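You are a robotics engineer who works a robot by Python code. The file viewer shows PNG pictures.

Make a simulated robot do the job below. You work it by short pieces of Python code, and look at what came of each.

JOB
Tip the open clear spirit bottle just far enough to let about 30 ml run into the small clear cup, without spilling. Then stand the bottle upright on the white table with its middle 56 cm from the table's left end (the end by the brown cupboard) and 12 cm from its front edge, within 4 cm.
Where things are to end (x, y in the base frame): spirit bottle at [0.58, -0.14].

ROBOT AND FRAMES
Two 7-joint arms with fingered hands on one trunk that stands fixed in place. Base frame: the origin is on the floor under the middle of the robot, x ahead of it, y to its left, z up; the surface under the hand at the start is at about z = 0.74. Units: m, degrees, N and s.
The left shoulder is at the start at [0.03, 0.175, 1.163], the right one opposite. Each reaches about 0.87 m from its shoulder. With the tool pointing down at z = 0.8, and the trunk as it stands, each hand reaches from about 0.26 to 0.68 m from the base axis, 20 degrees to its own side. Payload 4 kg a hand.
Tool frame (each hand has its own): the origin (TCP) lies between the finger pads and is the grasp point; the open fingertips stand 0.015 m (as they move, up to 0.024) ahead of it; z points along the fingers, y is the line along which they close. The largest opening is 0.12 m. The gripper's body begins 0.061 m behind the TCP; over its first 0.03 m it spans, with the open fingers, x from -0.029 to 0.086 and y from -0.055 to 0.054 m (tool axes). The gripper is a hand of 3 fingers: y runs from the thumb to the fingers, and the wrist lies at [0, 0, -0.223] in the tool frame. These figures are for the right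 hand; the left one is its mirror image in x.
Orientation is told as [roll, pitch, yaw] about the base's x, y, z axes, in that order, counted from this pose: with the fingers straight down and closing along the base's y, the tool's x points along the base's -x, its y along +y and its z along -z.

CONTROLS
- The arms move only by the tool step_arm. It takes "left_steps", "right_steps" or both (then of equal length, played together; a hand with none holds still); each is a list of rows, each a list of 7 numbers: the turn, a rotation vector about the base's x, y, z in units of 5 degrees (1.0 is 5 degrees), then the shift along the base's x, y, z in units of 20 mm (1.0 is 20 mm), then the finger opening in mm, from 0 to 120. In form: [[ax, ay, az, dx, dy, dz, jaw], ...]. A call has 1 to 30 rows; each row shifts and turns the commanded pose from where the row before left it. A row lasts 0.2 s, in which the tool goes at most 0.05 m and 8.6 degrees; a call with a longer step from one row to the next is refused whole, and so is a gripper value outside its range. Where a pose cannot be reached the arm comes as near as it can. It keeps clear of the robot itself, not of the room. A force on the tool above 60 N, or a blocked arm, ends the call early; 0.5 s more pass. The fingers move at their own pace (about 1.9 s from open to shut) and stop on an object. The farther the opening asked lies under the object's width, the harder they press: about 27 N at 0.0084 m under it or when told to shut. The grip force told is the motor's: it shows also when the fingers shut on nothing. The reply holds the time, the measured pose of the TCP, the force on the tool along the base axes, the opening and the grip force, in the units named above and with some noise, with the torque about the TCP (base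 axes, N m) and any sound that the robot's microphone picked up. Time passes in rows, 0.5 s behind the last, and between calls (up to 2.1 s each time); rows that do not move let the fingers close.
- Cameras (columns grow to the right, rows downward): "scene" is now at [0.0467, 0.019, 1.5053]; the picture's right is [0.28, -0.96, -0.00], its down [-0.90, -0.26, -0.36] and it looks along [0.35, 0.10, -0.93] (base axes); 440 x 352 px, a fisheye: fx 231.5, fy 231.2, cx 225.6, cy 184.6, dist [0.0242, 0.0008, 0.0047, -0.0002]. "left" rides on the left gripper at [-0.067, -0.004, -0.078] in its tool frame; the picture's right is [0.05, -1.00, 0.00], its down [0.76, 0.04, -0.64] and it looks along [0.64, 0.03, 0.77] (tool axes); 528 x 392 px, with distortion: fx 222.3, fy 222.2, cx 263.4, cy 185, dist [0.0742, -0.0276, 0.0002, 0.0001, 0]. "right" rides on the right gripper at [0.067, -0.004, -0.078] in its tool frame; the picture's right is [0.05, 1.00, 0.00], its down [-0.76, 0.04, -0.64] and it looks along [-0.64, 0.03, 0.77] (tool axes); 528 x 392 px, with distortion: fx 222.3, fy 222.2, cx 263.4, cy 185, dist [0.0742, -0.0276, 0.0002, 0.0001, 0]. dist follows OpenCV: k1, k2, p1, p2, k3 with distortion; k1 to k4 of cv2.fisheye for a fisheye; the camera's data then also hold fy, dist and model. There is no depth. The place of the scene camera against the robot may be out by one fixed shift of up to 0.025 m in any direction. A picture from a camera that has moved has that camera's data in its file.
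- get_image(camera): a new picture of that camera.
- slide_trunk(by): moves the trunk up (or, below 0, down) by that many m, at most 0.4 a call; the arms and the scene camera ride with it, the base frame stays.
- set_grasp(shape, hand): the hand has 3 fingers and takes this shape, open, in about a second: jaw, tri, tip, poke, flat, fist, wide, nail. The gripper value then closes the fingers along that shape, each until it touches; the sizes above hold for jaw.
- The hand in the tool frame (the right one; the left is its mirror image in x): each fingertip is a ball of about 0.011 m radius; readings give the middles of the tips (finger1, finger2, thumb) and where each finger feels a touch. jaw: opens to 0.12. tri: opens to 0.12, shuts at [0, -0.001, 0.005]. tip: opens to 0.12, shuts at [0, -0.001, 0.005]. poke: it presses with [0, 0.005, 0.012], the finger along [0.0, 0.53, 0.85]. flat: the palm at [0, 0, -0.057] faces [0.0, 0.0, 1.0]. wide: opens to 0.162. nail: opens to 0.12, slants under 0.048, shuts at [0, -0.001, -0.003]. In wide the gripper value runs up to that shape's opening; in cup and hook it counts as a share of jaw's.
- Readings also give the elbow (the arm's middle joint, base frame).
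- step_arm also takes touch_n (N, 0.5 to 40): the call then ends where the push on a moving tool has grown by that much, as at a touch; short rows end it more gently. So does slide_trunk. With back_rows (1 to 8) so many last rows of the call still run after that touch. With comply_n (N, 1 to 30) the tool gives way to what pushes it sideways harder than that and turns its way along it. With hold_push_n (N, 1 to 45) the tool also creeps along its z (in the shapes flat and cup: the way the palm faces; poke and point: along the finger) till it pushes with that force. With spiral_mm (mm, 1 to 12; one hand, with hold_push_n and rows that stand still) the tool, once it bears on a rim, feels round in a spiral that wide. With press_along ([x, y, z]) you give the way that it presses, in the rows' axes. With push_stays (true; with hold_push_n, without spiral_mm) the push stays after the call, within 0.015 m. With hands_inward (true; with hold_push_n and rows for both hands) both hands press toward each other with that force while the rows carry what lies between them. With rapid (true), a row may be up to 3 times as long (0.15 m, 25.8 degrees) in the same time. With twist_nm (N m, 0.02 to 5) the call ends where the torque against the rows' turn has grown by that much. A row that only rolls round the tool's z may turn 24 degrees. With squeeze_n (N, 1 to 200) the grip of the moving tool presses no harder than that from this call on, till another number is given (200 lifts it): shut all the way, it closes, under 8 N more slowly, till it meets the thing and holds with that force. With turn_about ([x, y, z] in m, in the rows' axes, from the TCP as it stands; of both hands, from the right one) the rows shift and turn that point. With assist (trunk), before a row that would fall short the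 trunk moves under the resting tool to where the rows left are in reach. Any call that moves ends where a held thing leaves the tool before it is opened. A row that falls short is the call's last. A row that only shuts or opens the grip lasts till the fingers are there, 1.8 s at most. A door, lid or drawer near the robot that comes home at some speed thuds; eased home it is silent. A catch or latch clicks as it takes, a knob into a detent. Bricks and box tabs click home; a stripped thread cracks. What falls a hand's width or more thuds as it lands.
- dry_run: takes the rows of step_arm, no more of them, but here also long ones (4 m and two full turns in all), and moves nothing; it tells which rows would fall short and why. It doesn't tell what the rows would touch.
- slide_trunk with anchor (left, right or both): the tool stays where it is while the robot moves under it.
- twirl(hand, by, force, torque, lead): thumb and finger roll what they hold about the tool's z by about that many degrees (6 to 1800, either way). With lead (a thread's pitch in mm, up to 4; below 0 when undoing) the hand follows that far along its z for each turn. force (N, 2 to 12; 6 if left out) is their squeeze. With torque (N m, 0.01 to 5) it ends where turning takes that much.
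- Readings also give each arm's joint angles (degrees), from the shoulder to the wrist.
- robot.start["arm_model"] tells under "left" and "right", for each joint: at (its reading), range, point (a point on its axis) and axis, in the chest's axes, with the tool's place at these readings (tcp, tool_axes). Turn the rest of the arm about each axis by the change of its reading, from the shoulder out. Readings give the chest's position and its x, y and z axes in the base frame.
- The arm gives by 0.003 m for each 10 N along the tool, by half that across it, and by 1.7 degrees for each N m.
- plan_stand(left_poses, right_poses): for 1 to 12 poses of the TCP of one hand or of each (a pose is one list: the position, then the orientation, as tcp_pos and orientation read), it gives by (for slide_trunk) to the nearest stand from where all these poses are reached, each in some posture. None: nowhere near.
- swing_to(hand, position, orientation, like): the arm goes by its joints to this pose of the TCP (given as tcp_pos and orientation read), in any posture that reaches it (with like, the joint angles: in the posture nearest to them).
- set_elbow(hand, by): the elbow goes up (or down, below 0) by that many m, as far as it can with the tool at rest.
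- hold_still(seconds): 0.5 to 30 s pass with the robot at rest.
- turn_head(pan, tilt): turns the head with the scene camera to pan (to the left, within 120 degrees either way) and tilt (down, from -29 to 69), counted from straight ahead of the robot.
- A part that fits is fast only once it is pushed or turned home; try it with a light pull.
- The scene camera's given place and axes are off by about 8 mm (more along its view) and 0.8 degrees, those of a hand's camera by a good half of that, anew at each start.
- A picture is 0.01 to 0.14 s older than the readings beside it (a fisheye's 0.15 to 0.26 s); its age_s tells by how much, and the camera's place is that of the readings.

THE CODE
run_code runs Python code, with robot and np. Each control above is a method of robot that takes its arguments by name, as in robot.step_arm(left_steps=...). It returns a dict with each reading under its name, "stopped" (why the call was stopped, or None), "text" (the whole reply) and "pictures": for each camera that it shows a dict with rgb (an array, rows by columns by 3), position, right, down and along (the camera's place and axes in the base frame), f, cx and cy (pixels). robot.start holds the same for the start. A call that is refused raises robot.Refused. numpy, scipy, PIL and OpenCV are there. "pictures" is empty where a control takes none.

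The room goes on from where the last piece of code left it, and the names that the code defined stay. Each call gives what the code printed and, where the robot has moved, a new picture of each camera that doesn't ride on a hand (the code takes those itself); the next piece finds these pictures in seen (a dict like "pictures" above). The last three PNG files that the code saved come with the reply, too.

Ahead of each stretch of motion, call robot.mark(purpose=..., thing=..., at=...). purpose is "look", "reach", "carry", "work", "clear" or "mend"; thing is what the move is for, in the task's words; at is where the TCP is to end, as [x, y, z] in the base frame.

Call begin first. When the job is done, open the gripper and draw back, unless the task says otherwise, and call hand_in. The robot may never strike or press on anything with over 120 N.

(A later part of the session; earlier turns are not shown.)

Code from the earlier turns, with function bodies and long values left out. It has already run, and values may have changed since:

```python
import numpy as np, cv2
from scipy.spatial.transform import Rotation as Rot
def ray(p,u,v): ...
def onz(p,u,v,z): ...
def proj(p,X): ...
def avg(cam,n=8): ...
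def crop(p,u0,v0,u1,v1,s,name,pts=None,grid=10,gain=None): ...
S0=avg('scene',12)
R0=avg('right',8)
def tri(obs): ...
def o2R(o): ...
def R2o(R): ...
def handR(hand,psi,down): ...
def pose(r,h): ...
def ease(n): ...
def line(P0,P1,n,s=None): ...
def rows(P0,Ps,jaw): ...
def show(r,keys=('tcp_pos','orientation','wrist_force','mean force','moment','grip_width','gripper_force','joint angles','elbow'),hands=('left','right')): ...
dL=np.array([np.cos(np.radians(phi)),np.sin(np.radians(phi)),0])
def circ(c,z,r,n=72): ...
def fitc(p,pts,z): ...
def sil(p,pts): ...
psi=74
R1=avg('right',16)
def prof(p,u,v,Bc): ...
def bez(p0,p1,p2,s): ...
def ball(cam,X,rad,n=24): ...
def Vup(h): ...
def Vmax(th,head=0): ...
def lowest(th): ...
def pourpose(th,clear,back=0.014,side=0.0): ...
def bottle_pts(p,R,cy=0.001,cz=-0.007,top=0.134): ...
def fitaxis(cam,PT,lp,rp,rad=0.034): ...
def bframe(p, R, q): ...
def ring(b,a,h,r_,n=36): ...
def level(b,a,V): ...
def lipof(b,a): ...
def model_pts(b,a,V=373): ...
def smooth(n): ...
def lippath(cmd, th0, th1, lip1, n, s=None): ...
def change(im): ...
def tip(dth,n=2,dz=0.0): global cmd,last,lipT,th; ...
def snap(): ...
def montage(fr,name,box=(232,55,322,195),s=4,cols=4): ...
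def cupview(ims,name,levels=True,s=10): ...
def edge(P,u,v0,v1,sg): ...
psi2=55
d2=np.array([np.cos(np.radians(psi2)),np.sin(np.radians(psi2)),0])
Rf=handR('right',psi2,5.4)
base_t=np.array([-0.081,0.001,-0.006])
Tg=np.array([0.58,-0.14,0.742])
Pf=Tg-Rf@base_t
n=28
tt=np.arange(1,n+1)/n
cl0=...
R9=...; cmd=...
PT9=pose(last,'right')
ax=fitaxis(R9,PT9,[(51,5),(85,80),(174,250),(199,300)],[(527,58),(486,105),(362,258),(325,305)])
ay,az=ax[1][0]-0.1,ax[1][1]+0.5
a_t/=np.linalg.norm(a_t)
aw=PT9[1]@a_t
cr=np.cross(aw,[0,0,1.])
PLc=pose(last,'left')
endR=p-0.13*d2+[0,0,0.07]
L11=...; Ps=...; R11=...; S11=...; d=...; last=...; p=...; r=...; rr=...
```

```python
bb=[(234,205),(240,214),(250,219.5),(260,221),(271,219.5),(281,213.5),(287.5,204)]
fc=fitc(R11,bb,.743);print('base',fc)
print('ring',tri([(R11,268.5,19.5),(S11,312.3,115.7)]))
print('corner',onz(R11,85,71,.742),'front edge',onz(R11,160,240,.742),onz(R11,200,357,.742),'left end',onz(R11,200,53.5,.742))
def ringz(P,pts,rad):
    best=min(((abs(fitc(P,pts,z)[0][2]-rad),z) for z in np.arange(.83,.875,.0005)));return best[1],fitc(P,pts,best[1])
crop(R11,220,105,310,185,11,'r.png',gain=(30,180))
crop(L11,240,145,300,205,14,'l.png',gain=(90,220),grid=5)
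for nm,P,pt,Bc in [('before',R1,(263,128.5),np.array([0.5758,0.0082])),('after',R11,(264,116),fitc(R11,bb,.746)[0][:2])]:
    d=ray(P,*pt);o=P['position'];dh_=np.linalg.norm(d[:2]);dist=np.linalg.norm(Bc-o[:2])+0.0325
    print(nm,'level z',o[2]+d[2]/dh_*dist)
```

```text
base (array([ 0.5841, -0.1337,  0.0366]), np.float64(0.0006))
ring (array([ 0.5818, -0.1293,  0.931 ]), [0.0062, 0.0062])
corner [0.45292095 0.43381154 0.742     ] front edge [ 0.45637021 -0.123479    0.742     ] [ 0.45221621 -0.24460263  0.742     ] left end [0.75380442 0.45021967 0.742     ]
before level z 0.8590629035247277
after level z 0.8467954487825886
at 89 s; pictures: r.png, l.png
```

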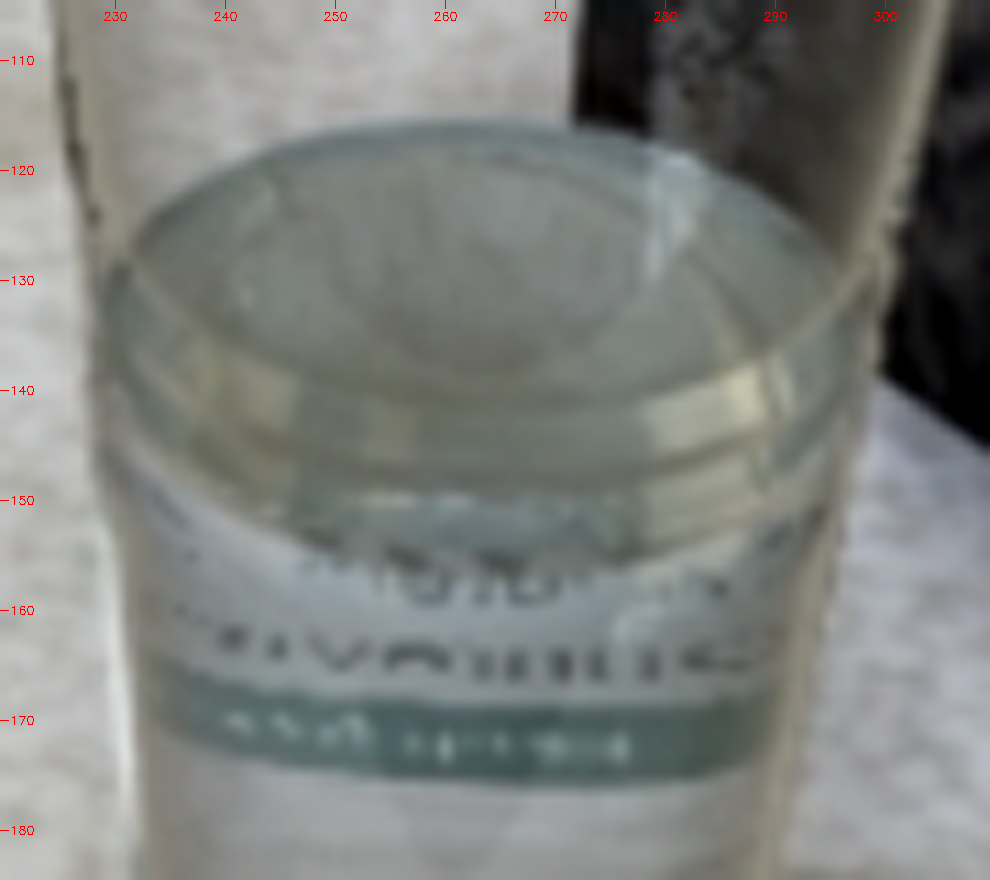

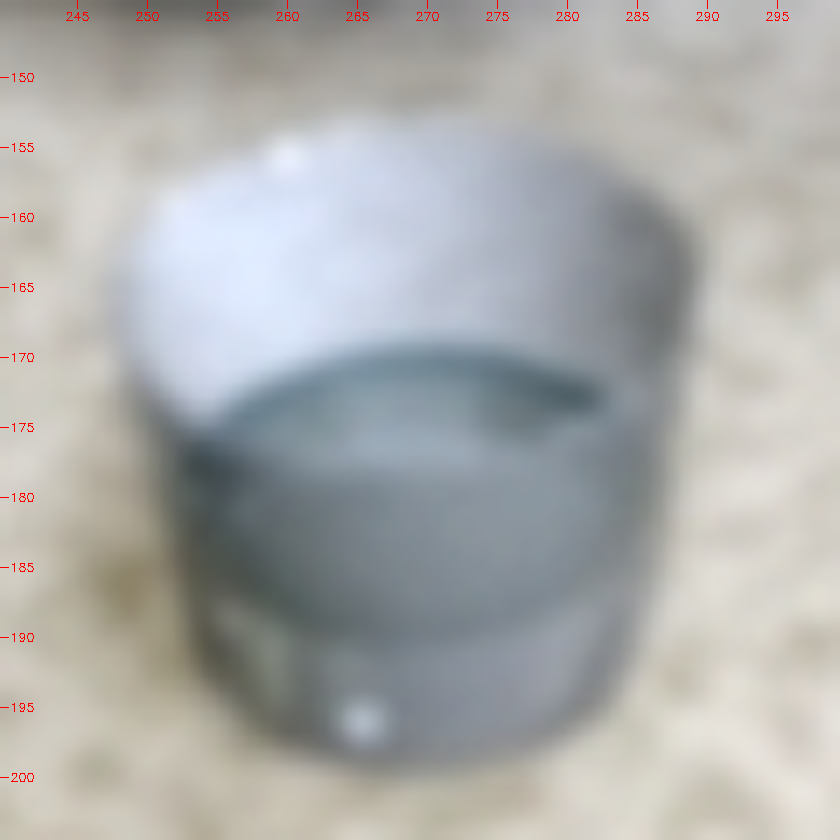

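Request:
hand_in()

```text
Handed in.
```

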